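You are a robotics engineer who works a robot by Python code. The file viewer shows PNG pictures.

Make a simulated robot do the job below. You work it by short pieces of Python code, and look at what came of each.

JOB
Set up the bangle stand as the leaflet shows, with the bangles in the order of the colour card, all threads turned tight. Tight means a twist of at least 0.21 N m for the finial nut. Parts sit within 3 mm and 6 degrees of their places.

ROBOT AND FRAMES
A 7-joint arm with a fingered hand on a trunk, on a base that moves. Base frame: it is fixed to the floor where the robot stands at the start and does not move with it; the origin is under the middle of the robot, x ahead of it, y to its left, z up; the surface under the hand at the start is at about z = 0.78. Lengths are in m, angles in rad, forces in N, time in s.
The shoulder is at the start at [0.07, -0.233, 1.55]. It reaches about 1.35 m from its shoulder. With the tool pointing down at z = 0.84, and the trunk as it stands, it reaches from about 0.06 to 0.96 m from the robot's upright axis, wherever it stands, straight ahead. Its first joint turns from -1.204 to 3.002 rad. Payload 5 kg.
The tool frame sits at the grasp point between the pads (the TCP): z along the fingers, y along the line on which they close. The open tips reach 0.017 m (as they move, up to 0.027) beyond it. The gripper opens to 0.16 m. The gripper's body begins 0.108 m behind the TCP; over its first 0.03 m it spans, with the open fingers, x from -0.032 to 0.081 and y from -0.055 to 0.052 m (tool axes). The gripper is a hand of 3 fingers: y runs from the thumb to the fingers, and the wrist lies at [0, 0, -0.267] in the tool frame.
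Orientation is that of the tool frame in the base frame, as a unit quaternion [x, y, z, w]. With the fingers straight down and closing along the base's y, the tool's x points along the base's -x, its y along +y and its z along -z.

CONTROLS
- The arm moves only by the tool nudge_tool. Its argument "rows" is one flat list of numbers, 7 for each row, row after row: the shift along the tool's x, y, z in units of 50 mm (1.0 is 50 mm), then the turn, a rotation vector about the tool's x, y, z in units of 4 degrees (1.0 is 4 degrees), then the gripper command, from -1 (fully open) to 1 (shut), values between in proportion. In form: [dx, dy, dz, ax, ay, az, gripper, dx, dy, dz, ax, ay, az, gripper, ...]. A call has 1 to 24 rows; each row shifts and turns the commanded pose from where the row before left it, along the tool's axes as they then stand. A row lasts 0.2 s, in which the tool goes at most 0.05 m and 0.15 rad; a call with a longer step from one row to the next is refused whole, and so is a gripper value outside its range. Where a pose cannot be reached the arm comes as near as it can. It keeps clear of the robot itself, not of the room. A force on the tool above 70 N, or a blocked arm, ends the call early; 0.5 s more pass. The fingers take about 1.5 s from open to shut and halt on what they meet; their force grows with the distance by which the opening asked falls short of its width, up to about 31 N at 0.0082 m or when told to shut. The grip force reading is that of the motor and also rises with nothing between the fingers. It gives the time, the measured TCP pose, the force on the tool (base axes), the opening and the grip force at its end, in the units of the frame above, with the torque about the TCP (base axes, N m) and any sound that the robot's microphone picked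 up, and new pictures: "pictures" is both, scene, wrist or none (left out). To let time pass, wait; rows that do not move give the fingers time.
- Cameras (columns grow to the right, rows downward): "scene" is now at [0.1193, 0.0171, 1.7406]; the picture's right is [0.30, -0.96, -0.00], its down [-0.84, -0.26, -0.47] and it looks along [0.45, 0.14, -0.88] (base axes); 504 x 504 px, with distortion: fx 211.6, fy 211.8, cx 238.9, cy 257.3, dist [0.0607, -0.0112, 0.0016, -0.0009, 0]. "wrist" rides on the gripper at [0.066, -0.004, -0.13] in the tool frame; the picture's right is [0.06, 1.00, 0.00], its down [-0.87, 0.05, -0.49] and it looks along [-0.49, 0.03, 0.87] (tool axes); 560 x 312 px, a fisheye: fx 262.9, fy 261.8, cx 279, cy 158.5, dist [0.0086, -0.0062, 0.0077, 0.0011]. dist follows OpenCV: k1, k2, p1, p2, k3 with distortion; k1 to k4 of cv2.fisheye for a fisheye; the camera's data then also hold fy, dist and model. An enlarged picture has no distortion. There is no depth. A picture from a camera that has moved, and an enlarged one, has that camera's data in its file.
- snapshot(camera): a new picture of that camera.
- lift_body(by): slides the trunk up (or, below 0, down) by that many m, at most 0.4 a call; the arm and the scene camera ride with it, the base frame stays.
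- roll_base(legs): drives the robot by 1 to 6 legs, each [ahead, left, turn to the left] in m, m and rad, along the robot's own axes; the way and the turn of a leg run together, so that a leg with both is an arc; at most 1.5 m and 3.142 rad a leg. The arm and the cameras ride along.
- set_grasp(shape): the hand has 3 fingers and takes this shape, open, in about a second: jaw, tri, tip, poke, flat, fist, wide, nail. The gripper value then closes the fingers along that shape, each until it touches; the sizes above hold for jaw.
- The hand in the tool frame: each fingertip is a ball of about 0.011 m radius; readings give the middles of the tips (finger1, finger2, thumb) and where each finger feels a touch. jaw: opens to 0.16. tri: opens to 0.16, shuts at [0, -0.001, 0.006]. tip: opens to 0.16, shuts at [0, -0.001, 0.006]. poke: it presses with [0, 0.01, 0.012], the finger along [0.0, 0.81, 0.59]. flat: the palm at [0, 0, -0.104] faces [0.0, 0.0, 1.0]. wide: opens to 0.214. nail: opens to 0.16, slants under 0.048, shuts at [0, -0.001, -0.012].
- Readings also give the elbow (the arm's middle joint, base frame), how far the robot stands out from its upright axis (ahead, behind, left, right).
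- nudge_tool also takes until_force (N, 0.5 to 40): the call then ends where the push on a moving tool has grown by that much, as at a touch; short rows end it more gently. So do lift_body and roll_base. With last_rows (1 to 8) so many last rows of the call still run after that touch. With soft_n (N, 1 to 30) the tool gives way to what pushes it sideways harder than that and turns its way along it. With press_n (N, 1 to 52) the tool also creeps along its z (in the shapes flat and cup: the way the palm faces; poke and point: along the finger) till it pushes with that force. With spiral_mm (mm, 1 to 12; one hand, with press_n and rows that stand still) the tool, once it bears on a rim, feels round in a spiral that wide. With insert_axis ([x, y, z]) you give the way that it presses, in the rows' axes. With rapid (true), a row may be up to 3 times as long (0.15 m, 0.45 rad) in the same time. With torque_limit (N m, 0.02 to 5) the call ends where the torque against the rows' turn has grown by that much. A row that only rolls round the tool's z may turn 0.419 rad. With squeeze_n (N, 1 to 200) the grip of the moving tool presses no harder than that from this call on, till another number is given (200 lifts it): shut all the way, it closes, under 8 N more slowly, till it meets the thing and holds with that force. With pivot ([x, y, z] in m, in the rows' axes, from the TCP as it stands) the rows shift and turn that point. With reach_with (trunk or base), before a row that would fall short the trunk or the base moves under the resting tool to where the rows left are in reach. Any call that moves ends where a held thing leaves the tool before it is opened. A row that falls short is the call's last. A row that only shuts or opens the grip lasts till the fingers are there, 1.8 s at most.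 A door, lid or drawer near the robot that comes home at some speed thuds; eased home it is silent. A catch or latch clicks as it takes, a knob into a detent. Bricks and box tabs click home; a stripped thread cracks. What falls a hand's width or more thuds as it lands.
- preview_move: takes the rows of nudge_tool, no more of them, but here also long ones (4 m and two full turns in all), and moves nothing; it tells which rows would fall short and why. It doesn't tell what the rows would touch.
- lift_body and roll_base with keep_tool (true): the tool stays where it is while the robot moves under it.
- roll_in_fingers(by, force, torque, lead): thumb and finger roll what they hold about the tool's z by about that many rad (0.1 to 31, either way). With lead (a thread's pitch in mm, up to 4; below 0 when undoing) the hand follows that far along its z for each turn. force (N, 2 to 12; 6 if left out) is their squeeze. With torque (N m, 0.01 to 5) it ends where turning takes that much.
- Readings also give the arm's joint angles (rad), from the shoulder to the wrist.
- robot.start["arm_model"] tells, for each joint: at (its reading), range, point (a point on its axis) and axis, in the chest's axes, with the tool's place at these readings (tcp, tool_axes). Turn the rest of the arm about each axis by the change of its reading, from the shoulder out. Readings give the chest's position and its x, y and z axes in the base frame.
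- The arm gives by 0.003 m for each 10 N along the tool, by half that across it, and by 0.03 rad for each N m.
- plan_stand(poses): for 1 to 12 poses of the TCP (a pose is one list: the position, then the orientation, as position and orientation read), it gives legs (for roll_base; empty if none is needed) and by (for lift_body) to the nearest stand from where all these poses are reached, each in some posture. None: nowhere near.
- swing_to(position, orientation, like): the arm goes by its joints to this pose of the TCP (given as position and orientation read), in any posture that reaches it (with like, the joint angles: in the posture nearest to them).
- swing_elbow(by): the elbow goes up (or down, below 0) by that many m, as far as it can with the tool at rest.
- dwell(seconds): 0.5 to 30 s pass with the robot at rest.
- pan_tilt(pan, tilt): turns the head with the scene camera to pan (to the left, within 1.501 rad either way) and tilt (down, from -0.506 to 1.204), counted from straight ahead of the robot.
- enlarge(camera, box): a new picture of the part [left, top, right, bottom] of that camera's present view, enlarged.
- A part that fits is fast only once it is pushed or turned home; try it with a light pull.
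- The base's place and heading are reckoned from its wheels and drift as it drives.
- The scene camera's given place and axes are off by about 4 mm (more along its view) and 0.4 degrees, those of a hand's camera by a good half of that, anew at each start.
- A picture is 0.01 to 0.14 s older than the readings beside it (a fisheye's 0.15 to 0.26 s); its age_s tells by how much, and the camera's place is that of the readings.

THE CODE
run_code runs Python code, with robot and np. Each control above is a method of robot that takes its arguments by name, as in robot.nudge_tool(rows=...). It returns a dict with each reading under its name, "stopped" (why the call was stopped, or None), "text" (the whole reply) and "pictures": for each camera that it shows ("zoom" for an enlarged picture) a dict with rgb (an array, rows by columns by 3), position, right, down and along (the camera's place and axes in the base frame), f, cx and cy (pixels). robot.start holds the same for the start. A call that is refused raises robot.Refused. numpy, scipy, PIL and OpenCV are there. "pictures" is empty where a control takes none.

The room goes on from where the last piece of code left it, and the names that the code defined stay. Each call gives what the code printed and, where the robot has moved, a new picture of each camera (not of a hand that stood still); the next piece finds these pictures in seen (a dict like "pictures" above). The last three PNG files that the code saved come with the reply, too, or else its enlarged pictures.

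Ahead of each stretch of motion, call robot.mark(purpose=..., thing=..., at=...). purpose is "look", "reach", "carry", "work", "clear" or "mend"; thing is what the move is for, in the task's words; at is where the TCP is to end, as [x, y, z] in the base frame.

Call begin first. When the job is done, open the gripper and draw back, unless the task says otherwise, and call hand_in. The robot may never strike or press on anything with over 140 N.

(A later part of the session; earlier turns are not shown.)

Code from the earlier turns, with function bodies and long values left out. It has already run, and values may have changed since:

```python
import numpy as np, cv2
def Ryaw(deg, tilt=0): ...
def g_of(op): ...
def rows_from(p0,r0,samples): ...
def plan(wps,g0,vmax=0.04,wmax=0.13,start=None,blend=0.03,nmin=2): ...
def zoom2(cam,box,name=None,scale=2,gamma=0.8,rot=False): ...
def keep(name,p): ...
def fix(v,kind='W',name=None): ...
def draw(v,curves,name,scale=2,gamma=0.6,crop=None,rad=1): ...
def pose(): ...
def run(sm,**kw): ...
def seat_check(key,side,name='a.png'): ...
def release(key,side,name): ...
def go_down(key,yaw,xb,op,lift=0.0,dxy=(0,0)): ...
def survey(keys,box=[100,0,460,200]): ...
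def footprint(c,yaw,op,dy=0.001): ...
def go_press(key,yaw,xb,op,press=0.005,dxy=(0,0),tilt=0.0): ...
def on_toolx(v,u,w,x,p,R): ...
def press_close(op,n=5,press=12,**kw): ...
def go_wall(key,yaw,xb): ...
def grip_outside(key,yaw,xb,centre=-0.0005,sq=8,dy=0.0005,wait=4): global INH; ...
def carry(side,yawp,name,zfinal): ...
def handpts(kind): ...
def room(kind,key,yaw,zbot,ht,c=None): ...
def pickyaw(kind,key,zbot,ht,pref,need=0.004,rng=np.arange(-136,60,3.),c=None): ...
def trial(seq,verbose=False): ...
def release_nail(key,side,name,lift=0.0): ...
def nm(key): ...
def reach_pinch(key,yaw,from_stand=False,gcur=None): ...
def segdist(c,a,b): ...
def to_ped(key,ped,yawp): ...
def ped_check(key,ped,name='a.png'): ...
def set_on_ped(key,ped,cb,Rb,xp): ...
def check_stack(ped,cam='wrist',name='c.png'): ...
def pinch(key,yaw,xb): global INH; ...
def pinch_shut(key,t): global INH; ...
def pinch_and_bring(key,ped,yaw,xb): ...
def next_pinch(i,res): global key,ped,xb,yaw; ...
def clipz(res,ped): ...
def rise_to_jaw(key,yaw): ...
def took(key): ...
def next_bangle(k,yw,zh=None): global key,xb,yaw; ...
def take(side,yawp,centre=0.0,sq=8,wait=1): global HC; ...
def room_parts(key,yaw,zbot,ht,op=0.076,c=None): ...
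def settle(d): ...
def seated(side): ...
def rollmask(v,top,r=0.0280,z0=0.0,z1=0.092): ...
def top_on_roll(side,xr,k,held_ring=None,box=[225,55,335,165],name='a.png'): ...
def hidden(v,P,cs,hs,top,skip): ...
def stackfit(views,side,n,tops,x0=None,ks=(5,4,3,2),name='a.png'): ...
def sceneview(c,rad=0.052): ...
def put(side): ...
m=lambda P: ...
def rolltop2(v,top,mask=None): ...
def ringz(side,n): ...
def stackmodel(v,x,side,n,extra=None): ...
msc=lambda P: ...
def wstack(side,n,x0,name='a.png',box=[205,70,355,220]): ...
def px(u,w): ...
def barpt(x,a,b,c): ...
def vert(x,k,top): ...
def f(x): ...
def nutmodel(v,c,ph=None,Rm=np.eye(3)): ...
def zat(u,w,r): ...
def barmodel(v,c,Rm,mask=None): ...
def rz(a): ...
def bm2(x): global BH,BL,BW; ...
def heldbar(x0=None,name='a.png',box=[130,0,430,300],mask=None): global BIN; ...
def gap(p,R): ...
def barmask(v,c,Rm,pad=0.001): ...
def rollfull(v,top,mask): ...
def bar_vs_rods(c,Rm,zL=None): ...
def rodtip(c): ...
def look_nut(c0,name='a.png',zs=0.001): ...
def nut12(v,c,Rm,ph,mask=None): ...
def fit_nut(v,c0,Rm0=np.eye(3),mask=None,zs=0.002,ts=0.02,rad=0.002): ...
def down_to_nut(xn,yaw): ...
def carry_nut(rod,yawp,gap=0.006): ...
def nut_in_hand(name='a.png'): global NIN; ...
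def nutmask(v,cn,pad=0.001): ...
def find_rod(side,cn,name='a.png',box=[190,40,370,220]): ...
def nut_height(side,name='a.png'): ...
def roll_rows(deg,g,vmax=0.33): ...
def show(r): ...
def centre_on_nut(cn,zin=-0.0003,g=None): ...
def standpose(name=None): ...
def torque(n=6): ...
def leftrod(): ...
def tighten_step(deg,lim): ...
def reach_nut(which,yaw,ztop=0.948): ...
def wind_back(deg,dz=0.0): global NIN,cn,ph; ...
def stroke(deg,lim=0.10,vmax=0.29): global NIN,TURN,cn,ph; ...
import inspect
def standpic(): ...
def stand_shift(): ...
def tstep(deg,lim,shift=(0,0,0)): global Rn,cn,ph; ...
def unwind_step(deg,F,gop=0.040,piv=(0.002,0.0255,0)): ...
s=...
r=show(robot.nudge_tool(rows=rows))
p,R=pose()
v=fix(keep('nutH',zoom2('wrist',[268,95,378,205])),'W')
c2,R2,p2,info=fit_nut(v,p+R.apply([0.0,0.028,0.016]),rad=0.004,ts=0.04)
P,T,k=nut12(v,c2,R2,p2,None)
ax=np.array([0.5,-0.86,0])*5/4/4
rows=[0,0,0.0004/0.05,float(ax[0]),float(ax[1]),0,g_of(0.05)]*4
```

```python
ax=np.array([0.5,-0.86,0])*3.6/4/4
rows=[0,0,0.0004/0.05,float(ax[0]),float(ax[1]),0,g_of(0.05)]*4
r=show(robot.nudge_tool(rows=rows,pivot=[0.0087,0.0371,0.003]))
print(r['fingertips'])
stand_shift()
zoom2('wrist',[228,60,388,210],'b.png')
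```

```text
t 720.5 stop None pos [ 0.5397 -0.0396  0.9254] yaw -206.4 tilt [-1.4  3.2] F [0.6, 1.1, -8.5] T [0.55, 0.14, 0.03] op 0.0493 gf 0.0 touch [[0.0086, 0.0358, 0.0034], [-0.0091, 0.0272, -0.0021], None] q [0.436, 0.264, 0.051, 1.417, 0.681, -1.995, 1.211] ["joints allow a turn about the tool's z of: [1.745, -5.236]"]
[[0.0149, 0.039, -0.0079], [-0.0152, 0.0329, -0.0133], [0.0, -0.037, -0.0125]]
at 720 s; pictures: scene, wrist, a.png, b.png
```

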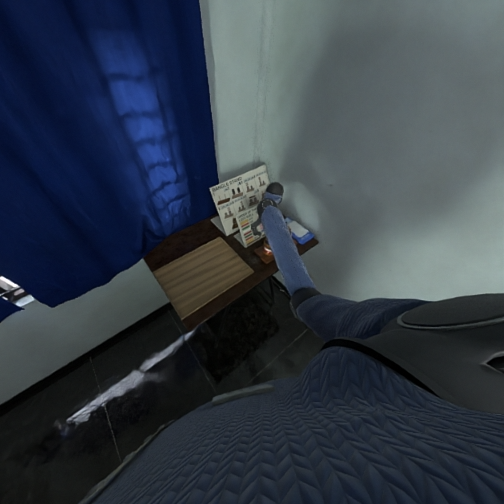

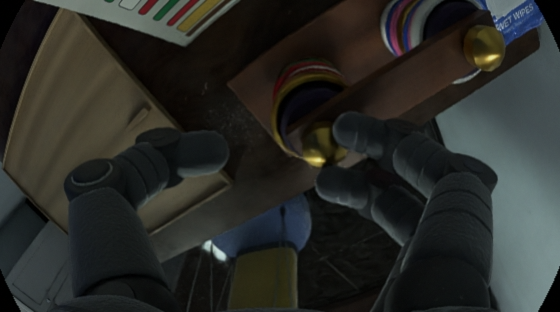

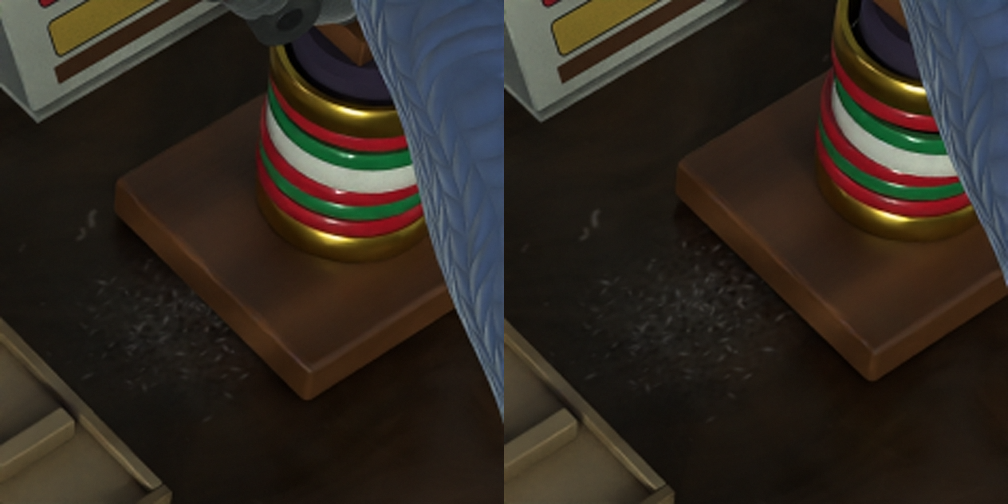

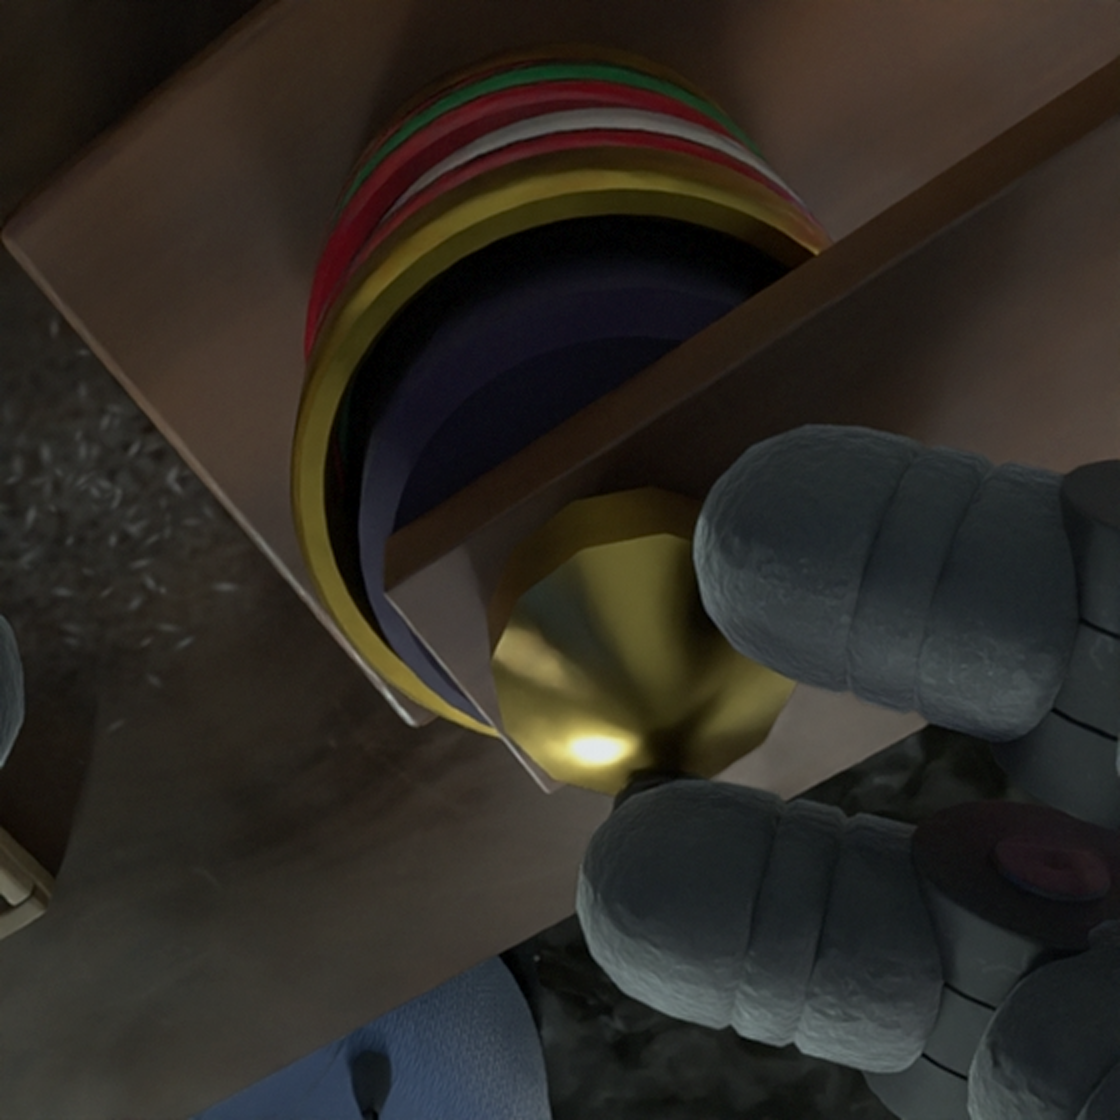

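```python
ax=np.array([0.44,-0.9,0])*3.6/4/4
rows=[0,0,0.0005/0.05,float(ax[0]),float(ax[1]),0,g_of(0.05)]*4
pv=robot.preview_move(rows=rows*2)['text'];print(pv)
if 'every row' in pv:
    r=show(robot.nudge_tool(rows=rows,pivot=[0.0086,0.0358,0.003]))
    print(r['fingertips'])
    stand_shift()
    zoom2('wrist',[228,60,388,210],'b.png')
```

```text
every row is in reach
fingertips at the last pose, as now bent (base frame): [[0.536, -0.083, 0.926], [0.512, -0.065, 0.936], [0.557, -0.009, 0.938]]
t 722.4 stop None pos [ 0.539  -0.04    0.9274] yaw -206.3 tilt [-3.7  5.1] F [-0.5, 0.5, -0.3] T [-0.03, -0.01, 0.0] op 0.0496 gf 0.1 touch None q [0.457, 0.246, 0.099, 1.388, 0.592, -2.021, 1.253] ["joints allow a turn about the tool's z of: [1.745, -5.061]"]
[[0.0151, 0.0355, -0.0099], [-0.0155, 0.0359, -0.0098], [0.0, -0.037, -0.0125]]
at 722 s; pictures: scene, wrist, a.png, b.png
```

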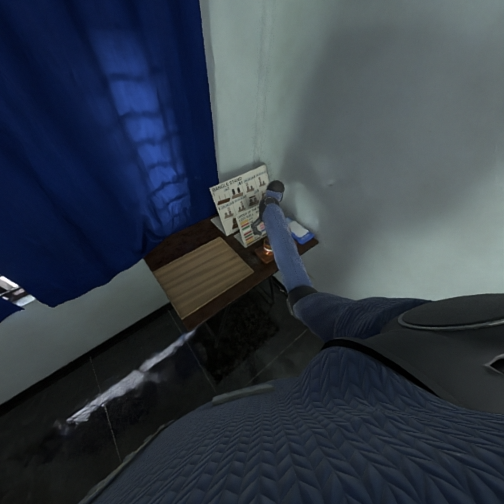

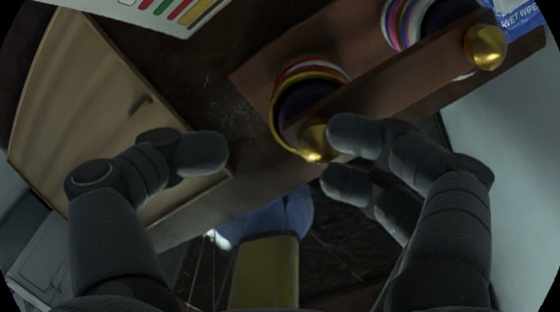

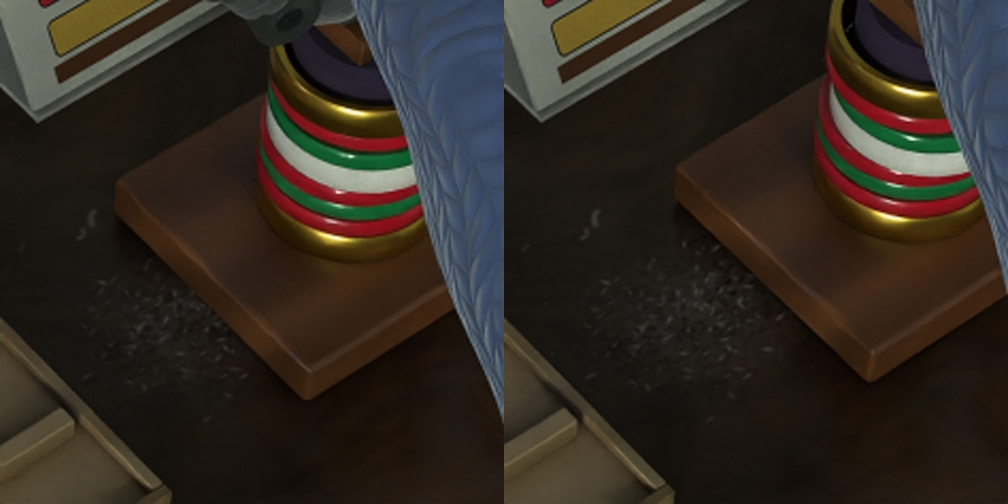

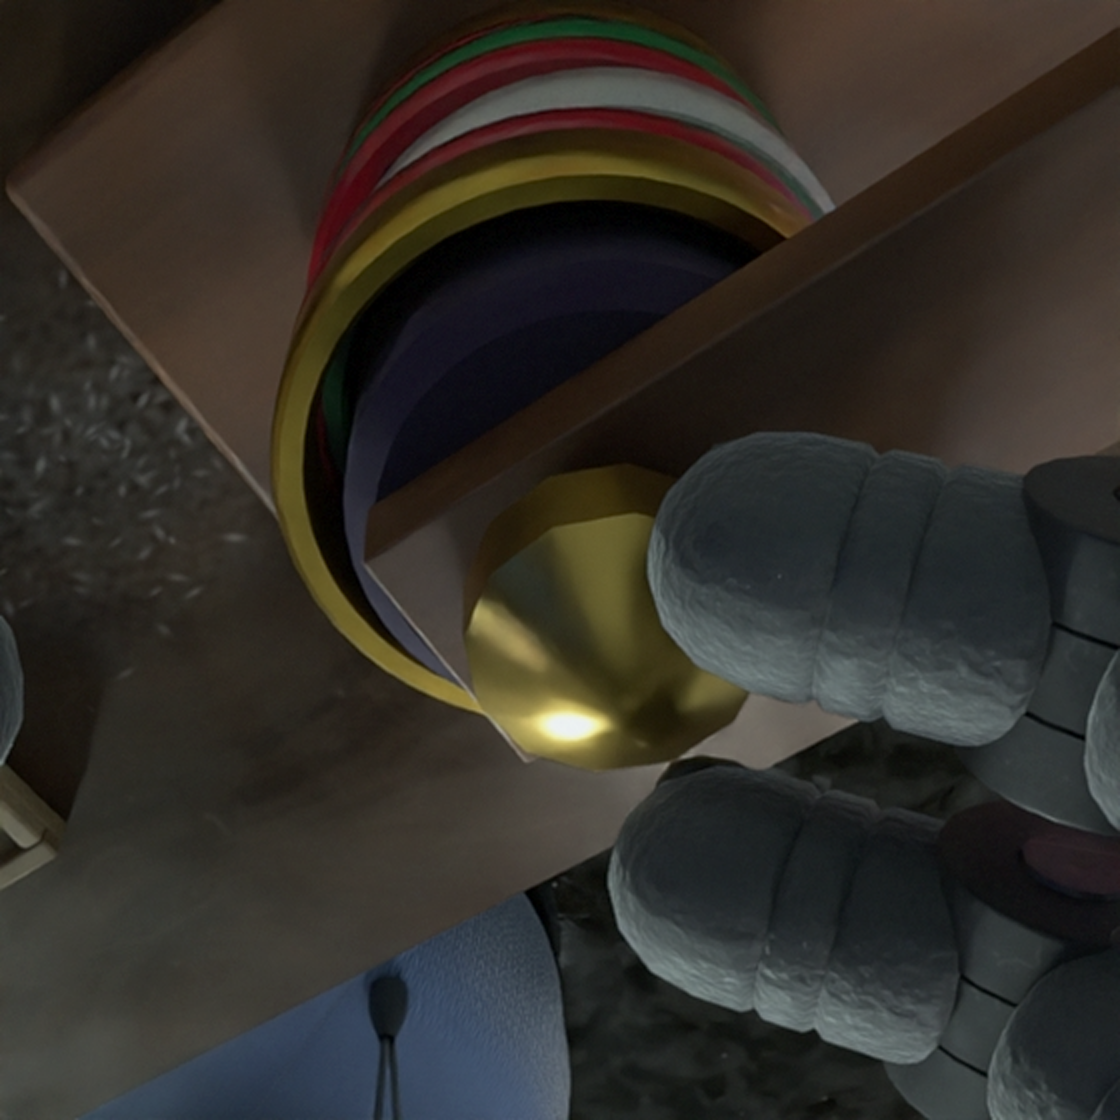

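```python
import types
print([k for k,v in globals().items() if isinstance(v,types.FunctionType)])
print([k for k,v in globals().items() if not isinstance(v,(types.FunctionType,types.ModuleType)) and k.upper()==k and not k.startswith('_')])
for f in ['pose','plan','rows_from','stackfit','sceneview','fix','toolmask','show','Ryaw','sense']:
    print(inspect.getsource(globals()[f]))
p,R=pose();v=fix(keep('nutH',zoom2('wrist',[268,90,378,200])),'W')
c2,R2,p2,info=fit_nut(v,p+R.apply([-0.001,0.024,0.018]),rad=0.005,ts=0.04)
print('nut',c2,'in tool',(R.inv().apply(c2-p)*1000).round(1),'tilt',np.degrees(R2[:2,2]).round(1),'phase',np.degrees(p2).round(1),info)
P,T,k=nut12(v,c2,R2,p2,None);draw(v,[P[k]],'b.png',scale=1.5)
cL=c2.copy()
v=fix(keep('nutR',zoom2('wrist',[445,10,525,90])),'W')
c3,R3,p3,info=fit_nut(v,cL+0.121*np.array([0.25,-0.968,0]),rad=0.007,ts=0.04)
print('right nut',c3,np.degrees(R3[:2,2]),np.degrees(p3),info,'bar angle',np.degrees(np.arctan2(c3[0]-cL[0],cL[1]-c3[1])),np.linalg.norm(c3-cL))
P,T,k=nut12(v,c3,R3,p3,None);draw(v,[P[k]],'a.png',scale=1.5)
```

```text
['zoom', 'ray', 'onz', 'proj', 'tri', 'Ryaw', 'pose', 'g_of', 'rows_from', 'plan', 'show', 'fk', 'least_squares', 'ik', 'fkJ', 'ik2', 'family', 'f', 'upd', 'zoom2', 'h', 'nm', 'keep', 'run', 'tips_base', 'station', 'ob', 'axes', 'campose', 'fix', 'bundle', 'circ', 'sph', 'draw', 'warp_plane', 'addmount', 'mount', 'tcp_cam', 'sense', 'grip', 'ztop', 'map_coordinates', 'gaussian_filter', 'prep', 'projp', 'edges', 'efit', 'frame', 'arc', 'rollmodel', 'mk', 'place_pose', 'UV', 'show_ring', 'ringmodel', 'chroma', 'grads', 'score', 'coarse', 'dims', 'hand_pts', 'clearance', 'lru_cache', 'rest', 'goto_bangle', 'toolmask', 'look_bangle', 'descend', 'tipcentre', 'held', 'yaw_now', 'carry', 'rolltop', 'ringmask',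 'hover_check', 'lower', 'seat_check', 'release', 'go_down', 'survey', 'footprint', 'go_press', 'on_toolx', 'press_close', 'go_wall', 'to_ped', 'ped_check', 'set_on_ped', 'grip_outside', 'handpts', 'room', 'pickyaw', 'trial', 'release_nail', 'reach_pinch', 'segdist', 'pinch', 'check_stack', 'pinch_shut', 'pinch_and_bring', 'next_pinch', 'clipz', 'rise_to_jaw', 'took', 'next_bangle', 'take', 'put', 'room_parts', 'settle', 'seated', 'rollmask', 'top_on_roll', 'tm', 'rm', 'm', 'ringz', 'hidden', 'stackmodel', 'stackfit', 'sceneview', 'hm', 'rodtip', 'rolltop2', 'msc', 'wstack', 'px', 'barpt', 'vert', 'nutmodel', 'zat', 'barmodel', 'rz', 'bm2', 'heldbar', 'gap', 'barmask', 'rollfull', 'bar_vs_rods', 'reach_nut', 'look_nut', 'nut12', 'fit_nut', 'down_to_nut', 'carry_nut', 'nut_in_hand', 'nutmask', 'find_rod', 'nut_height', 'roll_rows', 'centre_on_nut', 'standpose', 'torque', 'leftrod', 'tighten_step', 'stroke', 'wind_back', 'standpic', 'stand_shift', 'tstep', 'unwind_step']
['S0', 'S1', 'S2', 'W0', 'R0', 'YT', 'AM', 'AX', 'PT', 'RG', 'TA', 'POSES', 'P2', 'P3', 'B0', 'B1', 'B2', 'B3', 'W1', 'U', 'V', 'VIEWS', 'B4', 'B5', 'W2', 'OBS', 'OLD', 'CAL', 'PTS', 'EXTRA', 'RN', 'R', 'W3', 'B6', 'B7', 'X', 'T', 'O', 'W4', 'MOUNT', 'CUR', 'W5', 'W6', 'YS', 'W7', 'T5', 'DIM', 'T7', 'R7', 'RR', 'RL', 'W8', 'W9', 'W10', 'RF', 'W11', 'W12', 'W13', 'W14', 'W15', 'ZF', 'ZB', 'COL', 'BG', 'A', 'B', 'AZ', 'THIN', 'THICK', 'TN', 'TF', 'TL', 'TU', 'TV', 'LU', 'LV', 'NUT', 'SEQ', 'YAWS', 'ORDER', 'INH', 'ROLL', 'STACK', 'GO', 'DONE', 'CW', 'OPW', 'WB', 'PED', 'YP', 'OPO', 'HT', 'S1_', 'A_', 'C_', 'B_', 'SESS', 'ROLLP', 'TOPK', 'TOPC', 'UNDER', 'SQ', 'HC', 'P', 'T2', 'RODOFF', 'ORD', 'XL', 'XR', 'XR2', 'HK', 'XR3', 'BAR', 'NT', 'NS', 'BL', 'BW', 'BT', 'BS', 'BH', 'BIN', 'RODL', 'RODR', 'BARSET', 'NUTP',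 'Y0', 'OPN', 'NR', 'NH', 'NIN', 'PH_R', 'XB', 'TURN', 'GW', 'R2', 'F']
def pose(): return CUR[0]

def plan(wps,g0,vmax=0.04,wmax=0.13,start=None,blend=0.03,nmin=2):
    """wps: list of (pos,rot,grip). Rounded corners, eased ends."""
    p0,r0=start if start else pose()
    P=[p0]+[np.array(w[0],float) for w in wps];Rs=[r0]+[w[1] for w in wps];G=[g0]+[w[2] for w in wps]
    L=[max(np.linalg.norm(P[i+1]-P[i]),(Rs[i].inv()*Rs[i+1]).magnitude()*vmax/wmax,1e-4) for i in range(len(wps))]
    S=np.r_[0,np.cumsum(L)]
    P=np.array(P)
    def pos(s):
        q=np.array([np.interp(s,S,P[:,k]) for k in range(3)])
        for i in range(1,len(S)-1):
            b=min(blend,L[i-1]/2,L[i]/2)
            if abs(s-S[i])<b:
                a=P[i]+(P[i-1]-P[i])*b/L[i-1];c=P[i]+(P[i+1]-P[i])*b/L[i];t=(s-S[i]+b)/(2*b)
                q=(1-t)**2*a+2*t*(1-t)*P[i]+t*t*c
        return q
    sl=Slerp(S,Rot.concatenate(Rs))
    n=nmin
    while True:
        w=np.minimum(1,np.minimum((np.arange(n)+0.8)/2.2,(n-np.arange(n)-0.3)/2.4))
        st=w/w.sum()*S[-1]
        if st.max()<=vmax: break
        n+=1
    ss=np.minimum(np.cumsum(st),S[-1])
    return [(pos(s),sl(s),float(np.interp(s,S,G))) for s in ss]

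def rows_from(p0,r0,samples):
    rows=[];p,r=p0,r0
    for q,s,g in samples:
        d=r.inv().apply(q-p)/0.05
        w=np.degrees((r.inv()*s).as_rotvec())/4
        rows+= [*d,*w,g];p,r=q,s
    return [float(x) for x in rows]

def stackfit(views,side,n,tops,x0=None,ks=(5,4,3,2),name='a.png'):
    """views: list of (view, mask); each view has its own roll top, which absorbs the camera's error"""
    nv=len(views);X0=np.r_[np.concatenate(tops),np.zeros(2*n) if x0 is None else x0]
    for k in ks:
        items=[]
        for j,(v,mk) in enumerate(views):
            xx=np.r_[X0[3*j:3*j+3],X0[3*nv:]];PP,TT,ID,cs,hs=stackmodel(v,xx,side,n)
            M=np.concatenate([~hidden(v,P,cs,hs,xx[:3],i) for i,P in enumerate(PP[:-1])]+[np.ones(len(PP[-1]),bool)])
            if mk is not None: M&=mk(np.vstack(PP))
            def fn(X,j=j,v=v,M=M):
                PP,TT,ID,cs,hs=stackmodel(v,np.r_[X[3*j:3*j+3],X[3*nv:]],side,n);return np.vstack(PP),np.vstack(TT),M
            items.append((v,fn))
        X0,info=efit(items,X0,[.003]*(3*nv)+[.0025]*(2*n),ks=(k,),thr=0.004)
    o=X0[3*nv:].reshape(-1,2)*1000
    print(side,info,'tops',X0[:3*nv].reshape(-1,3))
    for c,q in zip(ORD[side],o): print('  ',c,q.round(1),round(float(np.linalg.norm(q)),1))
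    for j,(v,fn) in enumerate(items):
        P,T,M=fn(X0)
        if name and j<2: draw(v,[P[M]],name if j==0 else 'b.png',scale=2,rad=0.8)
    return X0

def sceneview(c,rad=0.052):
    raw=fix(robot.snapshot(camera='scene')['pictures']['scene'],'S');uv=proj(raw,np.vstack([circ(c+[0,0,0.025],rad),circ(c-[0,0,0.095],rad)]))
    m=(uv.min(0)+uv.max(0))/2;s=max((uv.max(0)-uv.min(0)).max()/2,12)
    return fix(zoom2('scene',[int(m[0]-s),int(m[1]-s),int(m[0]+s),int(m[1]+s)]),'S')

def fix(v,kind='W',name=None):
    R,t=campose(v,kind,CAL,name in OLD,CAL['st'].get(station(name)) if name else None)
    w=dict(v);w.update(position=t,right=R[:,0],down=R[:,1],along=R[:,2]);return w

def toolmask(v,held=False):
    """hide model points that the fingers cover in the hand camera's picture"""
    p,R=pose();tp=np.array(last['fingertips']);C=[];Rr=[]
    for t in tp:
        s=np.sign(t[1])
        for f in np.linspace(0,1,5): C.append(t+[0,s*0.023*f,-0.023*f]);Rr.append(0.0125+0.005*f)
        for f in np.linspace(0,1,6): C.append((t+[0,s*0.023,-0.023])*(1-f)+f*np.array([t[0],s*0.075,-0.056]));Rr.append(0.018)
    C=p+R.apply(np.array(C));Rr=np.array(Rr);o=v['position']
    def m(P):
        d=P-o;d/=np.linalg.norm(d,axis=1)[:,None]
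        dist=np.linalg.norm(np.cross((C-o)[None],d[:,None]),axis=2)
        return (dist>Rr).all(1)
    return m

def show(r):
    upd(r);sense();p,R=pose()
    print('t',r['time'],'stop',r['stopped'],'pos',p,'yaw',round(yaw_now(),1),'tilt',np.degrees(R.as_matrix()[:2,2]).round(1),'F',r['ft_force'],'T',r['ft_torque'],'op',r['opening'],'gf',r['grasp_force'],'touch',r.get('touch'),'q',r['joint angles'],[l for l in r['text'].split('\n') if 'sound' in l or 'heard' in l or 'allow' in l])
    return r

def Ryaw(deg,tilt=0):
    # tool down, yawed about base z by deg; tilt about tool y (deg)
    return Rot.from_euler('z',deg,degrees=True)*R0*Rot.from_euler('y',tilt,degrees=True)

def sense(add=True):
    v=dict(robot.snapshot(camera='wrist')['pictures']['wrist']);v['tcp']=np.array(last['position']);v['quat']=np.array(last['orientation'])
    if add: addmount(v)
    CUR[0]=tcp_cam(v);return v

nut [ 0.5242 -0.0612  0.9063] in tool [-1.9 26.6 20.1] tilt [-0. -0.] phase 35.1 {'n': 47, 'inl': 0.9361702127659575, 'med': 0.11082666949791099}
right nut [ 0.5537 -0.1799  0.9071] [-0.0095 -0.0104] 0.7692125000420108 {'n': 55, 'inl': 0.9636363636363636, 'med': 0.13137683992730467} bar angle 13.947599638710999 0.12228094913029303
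at 722 s; pictures: b.png, a.png
```

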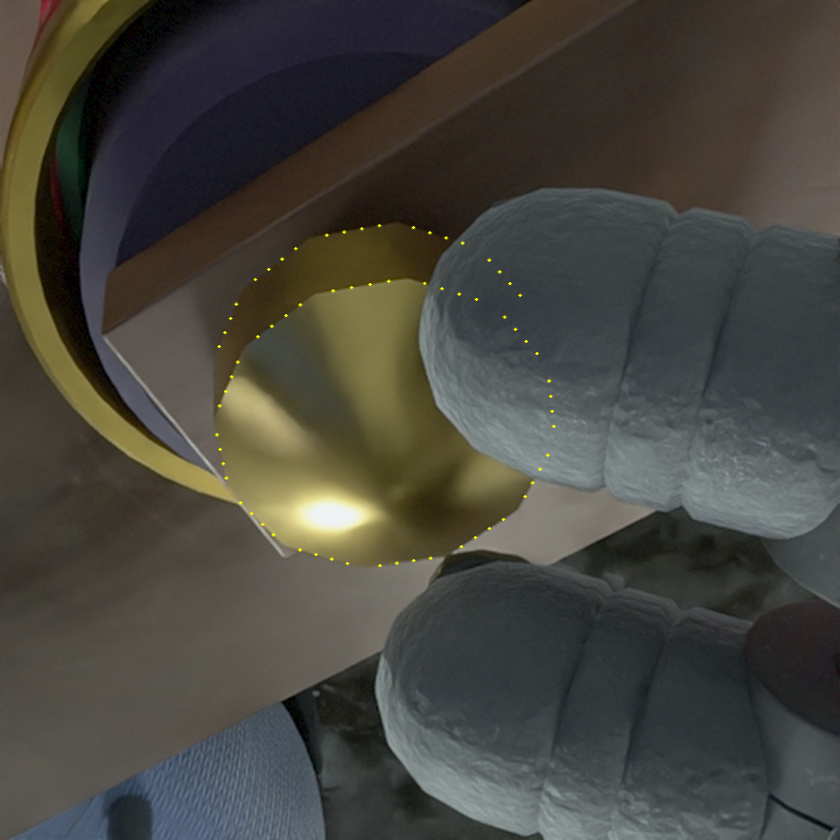

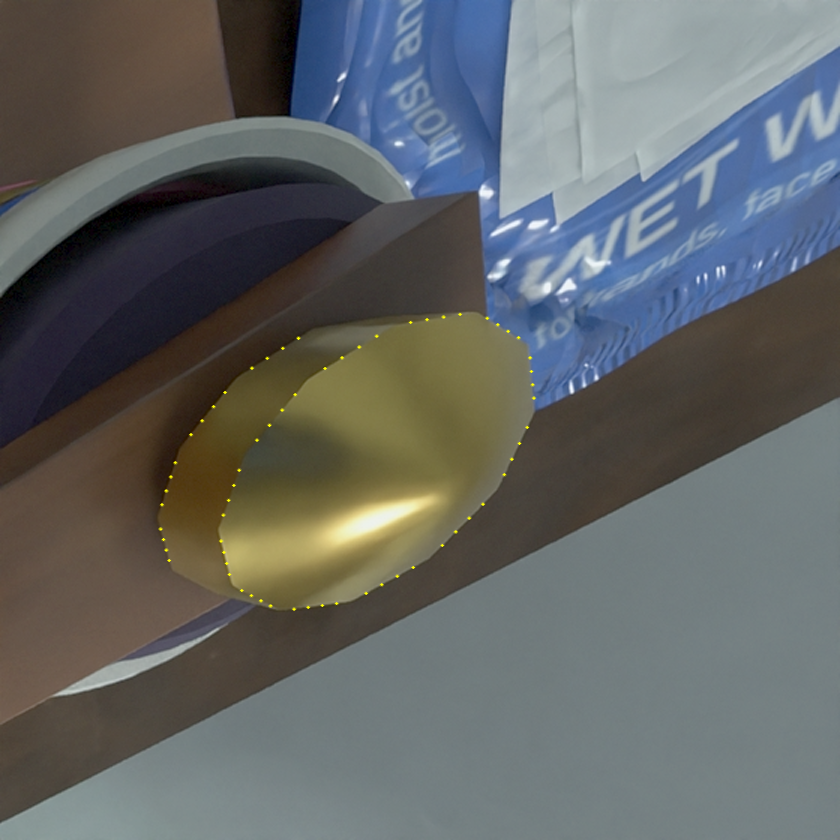

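```python
robot.mark(purpose='mend',thing='left finial nut',at=[float(cL[0]),float(cL[1]),0.955])
p,R=pose();R1=Ryaw(-206)
sm=plan([(p+R.apply([0,0.002,0])+[0,0,0.018],R,g_of(0.05)),(np.r_[cL[:2],0.956],R1,g_of(0.056))],g_of(0.05),vmax=0.009,wmax=0.04,blend=0.006)
rows=rows_from(p,R,sm);pv=robot.preview_move(rows=rows)['text'];print(len(sm),pv)
if 'every row' in pv:
    r=run(sm,until_force=5)
    if not r['stopped']:
        r=show(robot.set_grasp(shape='jaw'));print(r['fingertips'])
```

```text
7 every row is in reach
fingertips at the last pose, as now bent (base frame): [[0.523, -0.1, 0.965], [0.495, -0.088, 0.965], [0.541, -0.029, 0.967]]
t 725.1 stop None pos [ 0.5242 -0.0611  0.9543] rd [ 1.7 -1.   0.8] err [-0.   0.2 -1.7] rot [ 0.06  0.01 -0.07] F [-0.2, 0.0, -0.1] T [0.02, 0.0, -0.01] op 0.0548 gf 0.1 touch None []
t 726.0 stop None pos [ 0.5242 -0.0611  0.9543] yaw -206.1 tilt [-0.   0.1] F [0.3, 0.0, 0.0] T [-0.01, -0.02, 0.01] op 0.152 gf 0.1 touch None q [0.407, 0.195, 0.241, 1.532, 0.197, -1.977, 1.534] []
[[0.0148, 0.0899, 0.0063], [-0.0152, 0.0894, 0.0056], [0.0002, -0.0885, 0.0051]]
at 726 s; pictures: scene, wrist
```

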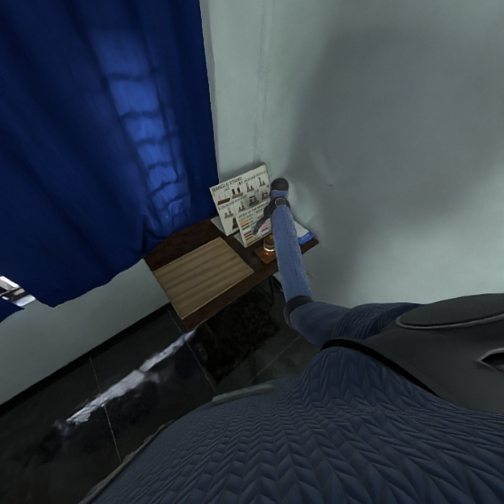

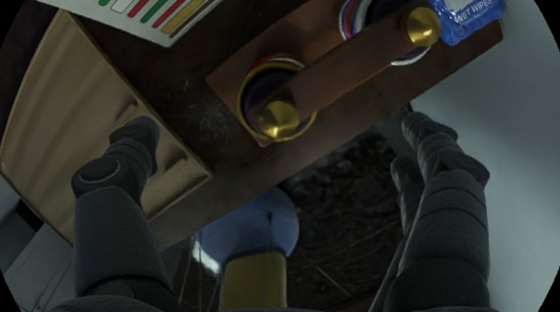

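```python
p,R=pose();v=fix(keep('nutH',zoom2('wrist',[225,45,335,155])),'W')
cL,R2,phL,info=fit_nut(v,cL,rad=0.004,ts=0.03);NIN=R.inv().apply(cL-p)
print('nut',cL,'in tool',(NIN*1000).round(1),'tilt',np.degrees(R2[:2,2]).round(1),'phase',np.degrees(phL).round(1),info)
P,T,k=nut12(v,cL,R2,phL,None);draw(v,[P[k]],'b.png',scale=1.5)
zoom2('wrist',[320,0,460,100],'a.png')
zoom2('scene',[250,220,305,275],'c.png')
```

```text
nut [ 0.5241 -0.0613  0.9049] in tool [ 0.   0.4 49.4] tilt [-0.1 -0.1] phase 5.0 {'n': 51, 'inl': 0.9215686274509803, 'med': 0.08363837258813364}
at 726 s; pictures: b.png, a.png, c.png
```

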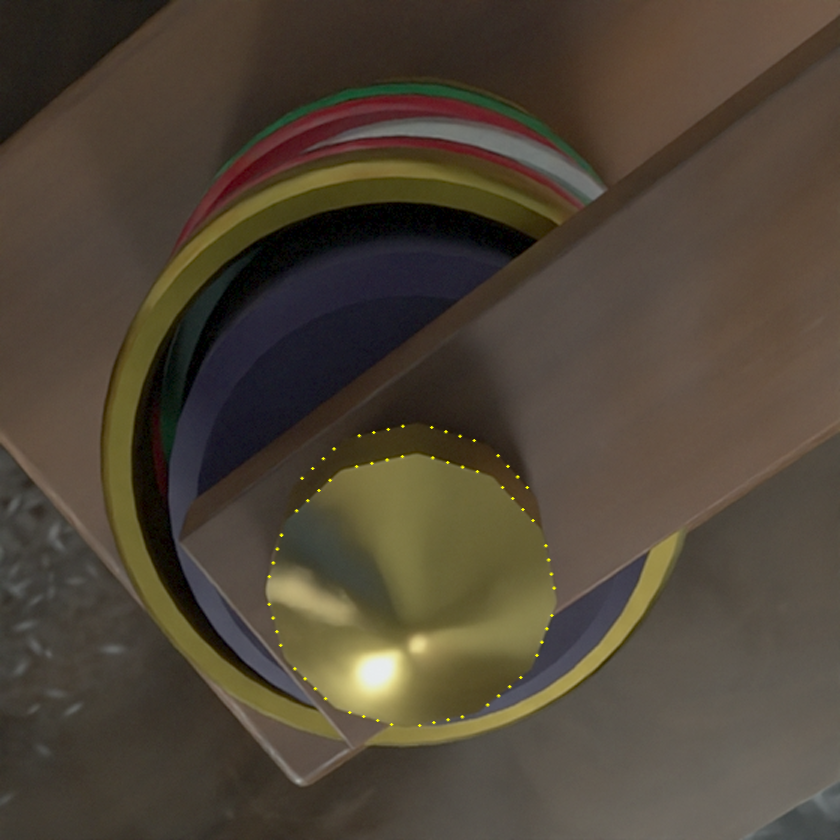

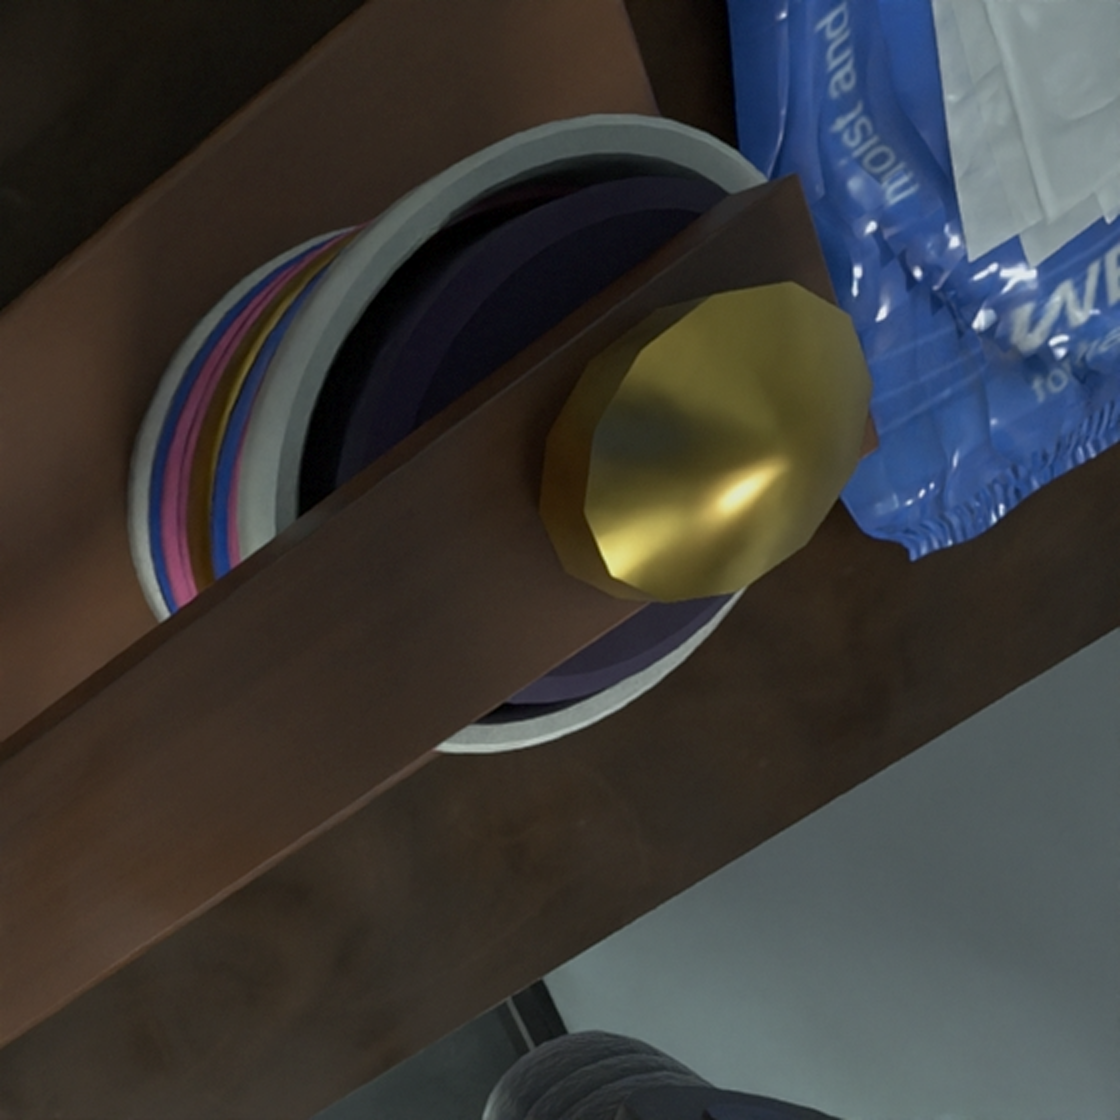

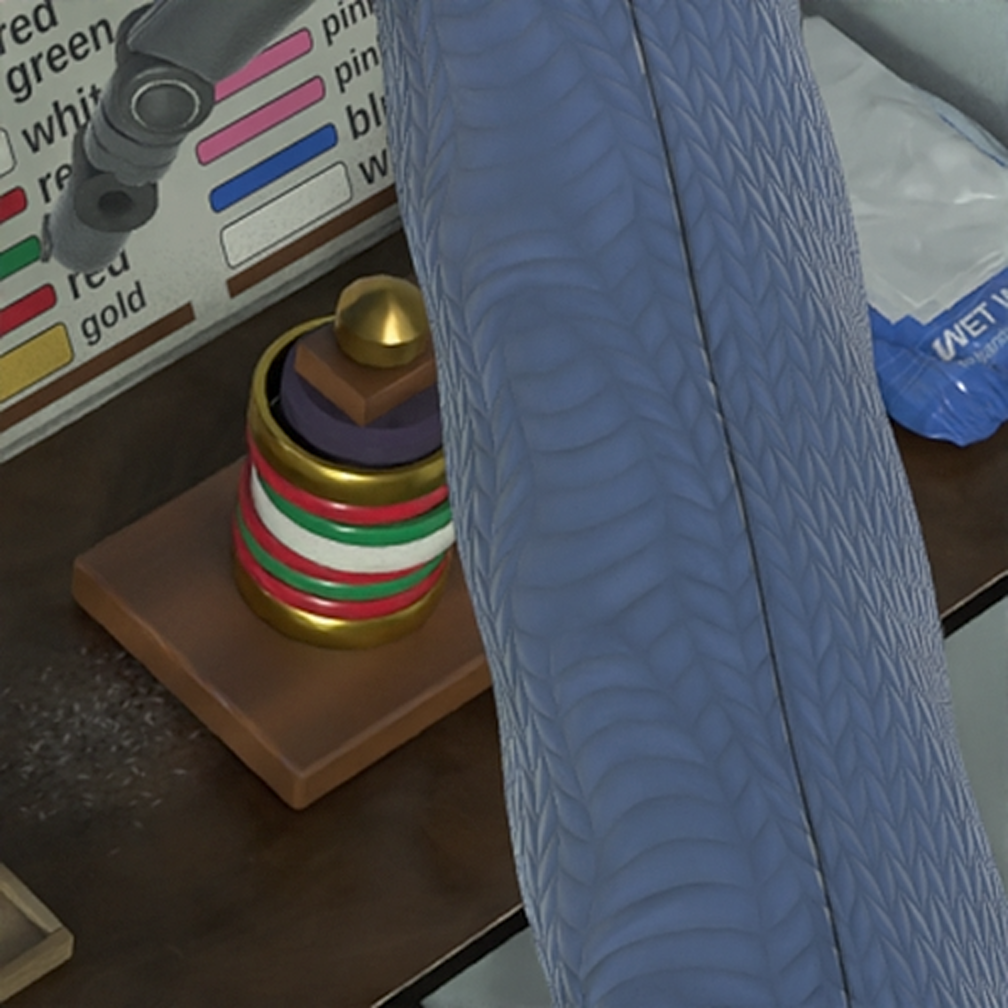

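```python
robot.mark(purpose='reach',thing='left finial nut',at=[float(cL[0]),float(cL[1]),0.926])
p,R=pose();R1=Ryaw(-206);xy=(cL-R1.apply([-0.0013,-0.0003,0]))[:2];GJ=g_of(0.042)
sm=[(np.r_[p[:2]+(xy-p[:2])*(i+1)/6,p[2]-0.0025*(i+1)],R1,GJ) for i in range(6)]
z0=sm[-1][0][2]
sm+=[(np.r_[xy,z0+(0.928-z0)*(i+1)/4],R1,GJ) for i in range(4)]
r=run(sm,until_force=3,squeeze_n=18);print(r['fingertips'])
p,R=pose();v=fix(keep('nutH',zoom2('wrist',[228,80,328,180])),'W')
cn,Rn,ph,info=fit_nut(v,np.r_[cL[:2],0.906],rad=0.003,ts=0.03);NIN=R.inv().apply(cn-p)
print('nut',cn,'in tool',(NIN*1000).round(1),'tilt',np.degrees(Rn[:2,2]).round(1),'phase',np.degrees(ph).round(1),info)
P,T,k=nut12(v,cn,Rn,ph,None);draw(v,[P[k]],'b.png',scale=1.5)
zoom2('scene',[255,220,295,260],'c.png')
```

```text
t 728.7 stop None pos [ 0.525  -0.0628  0.927 ] rd [ 0.9 -1.1  1.6] err [-0.1 -0.6 -1. ] rot [ 0.05  0.01 -0.11] F [-0.2, -0.5, -0.1] T [0.0, -0.04, 0.01] op 0.0427 gf 0.0 touch None []
[[0.0148, 0.031, 0.0058], [-0.0151, 0.0307, 0.0059], [0.0004, -0.0329, 0.0051]]
nut [ 0.5252 -0.0622  0.9033] in tool [-0.  -0.6 23.7] tilt [-0.1 -0. ] phase 4.9 {'n': 53, 'inl': 0.9811320754716981, 'med': 0.1009572029795626}
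at 729 s; pictures: scene, wrist, b.png, c.png
```

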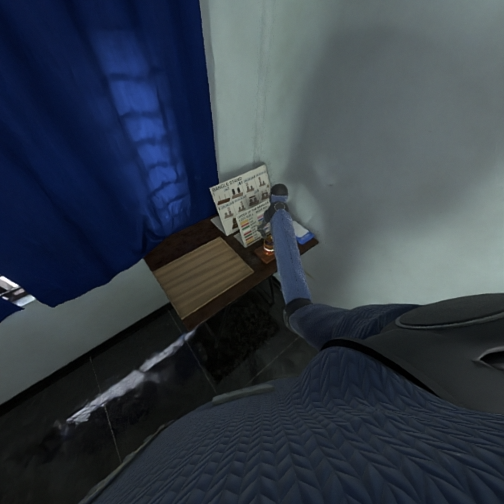

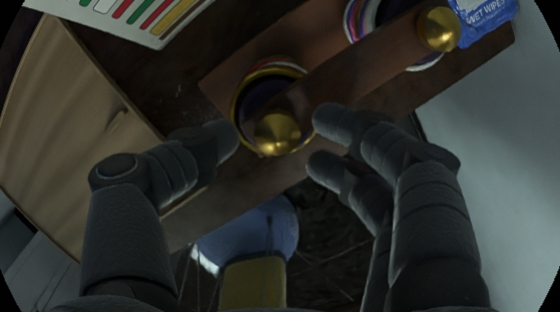

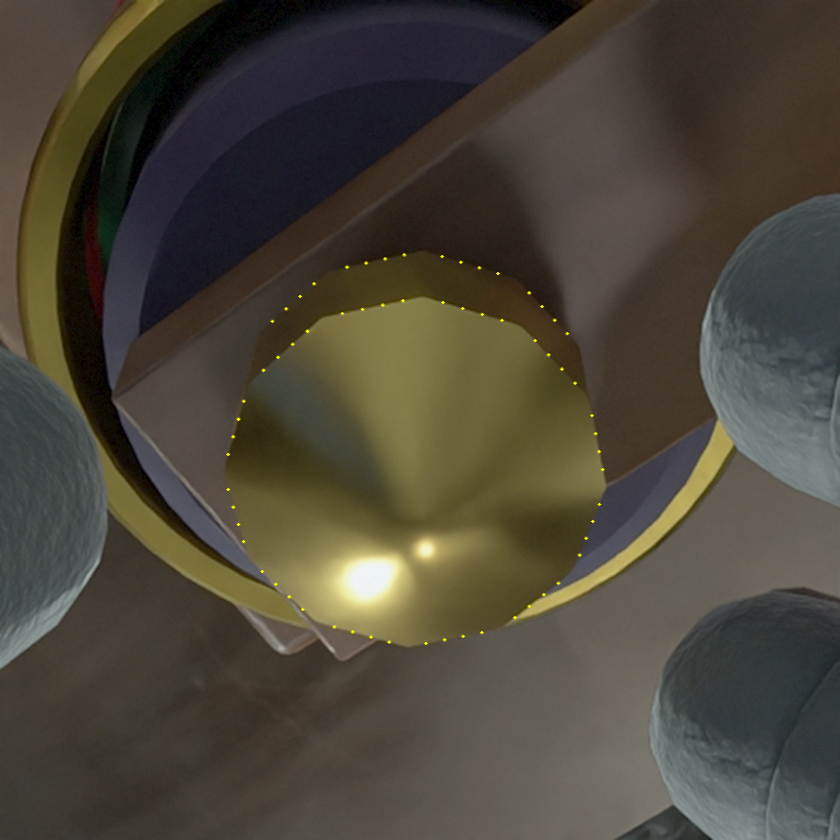

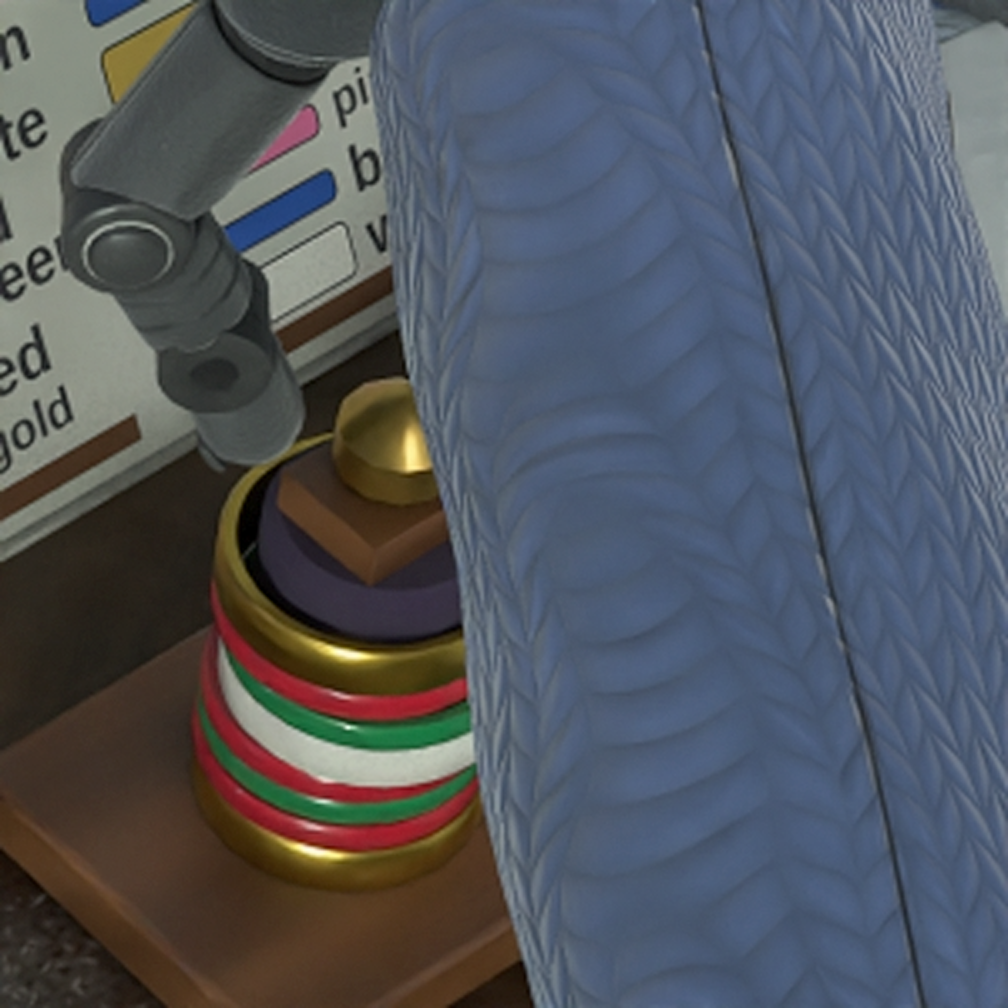

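```python
ex=0.0012
rows=[ex/2/0.05,-0.0001/0.05,0.001/0.05,0,0,0,GJ]*2+[0,0,0.0008/0.05,0,0,0,GJ]*7+[0,0,-0.0016/0.05,0,0,0,GJ]
r=show(robot.nudge_tool(rows=rows,until_force=1.8,last_rows=1));print(r['fingertips'])
p,R=pose();v=fix(keep('nutH',zoom2('wrist',[228,85,328,185])),'W')
cn,Rn,ph,info=fit_nut(v,np.r_[cn[:2],0.905],rad=0.003,ts=0.03);NIN=R.inv().apply(cn-p)
print('nut',cn,'in tool',(NIN*1000).round(1),'tilt',np.degrees(Rn[:2,2]).round(1),'phase',np.degrees(ph).round(1),info)
P,T,k=nut12(v,cn,Rn,ph,None);draw(v,[P[k]],'b.png',scale=1.5)
```

```text
t 730.9 stop None pos [ 0.5246 -0.0645  0.925 ] yaw -206.1 tilt [-0.1 -0.2] F [-1.6, 0.5, 2.5] T [-0.13, 0.02, -0.04] op 0.0428 gf 0.2 touch None q [0.394, 0.188, 0.244, 1.491, 0.202, -1.922, 1.524] ["joints allow a turn about the tool's z of: [1.92, -5.236]"]
[[0.0153, 0.0317, 0.0061], [-0.015, 0.0308, 0.0072], [0.0004, -0.0329, 0.0051]]
nut [ 0.5241 -0.0617  0.9068] in tool [-1.7 -2.4 18.2] tilt [-0.  0.] phase 5.0 {'n': 52, 'inl': 1.0, 'med': 0.09861999619586469}
at 731 s; pictures: scene, wrist, b.png
```

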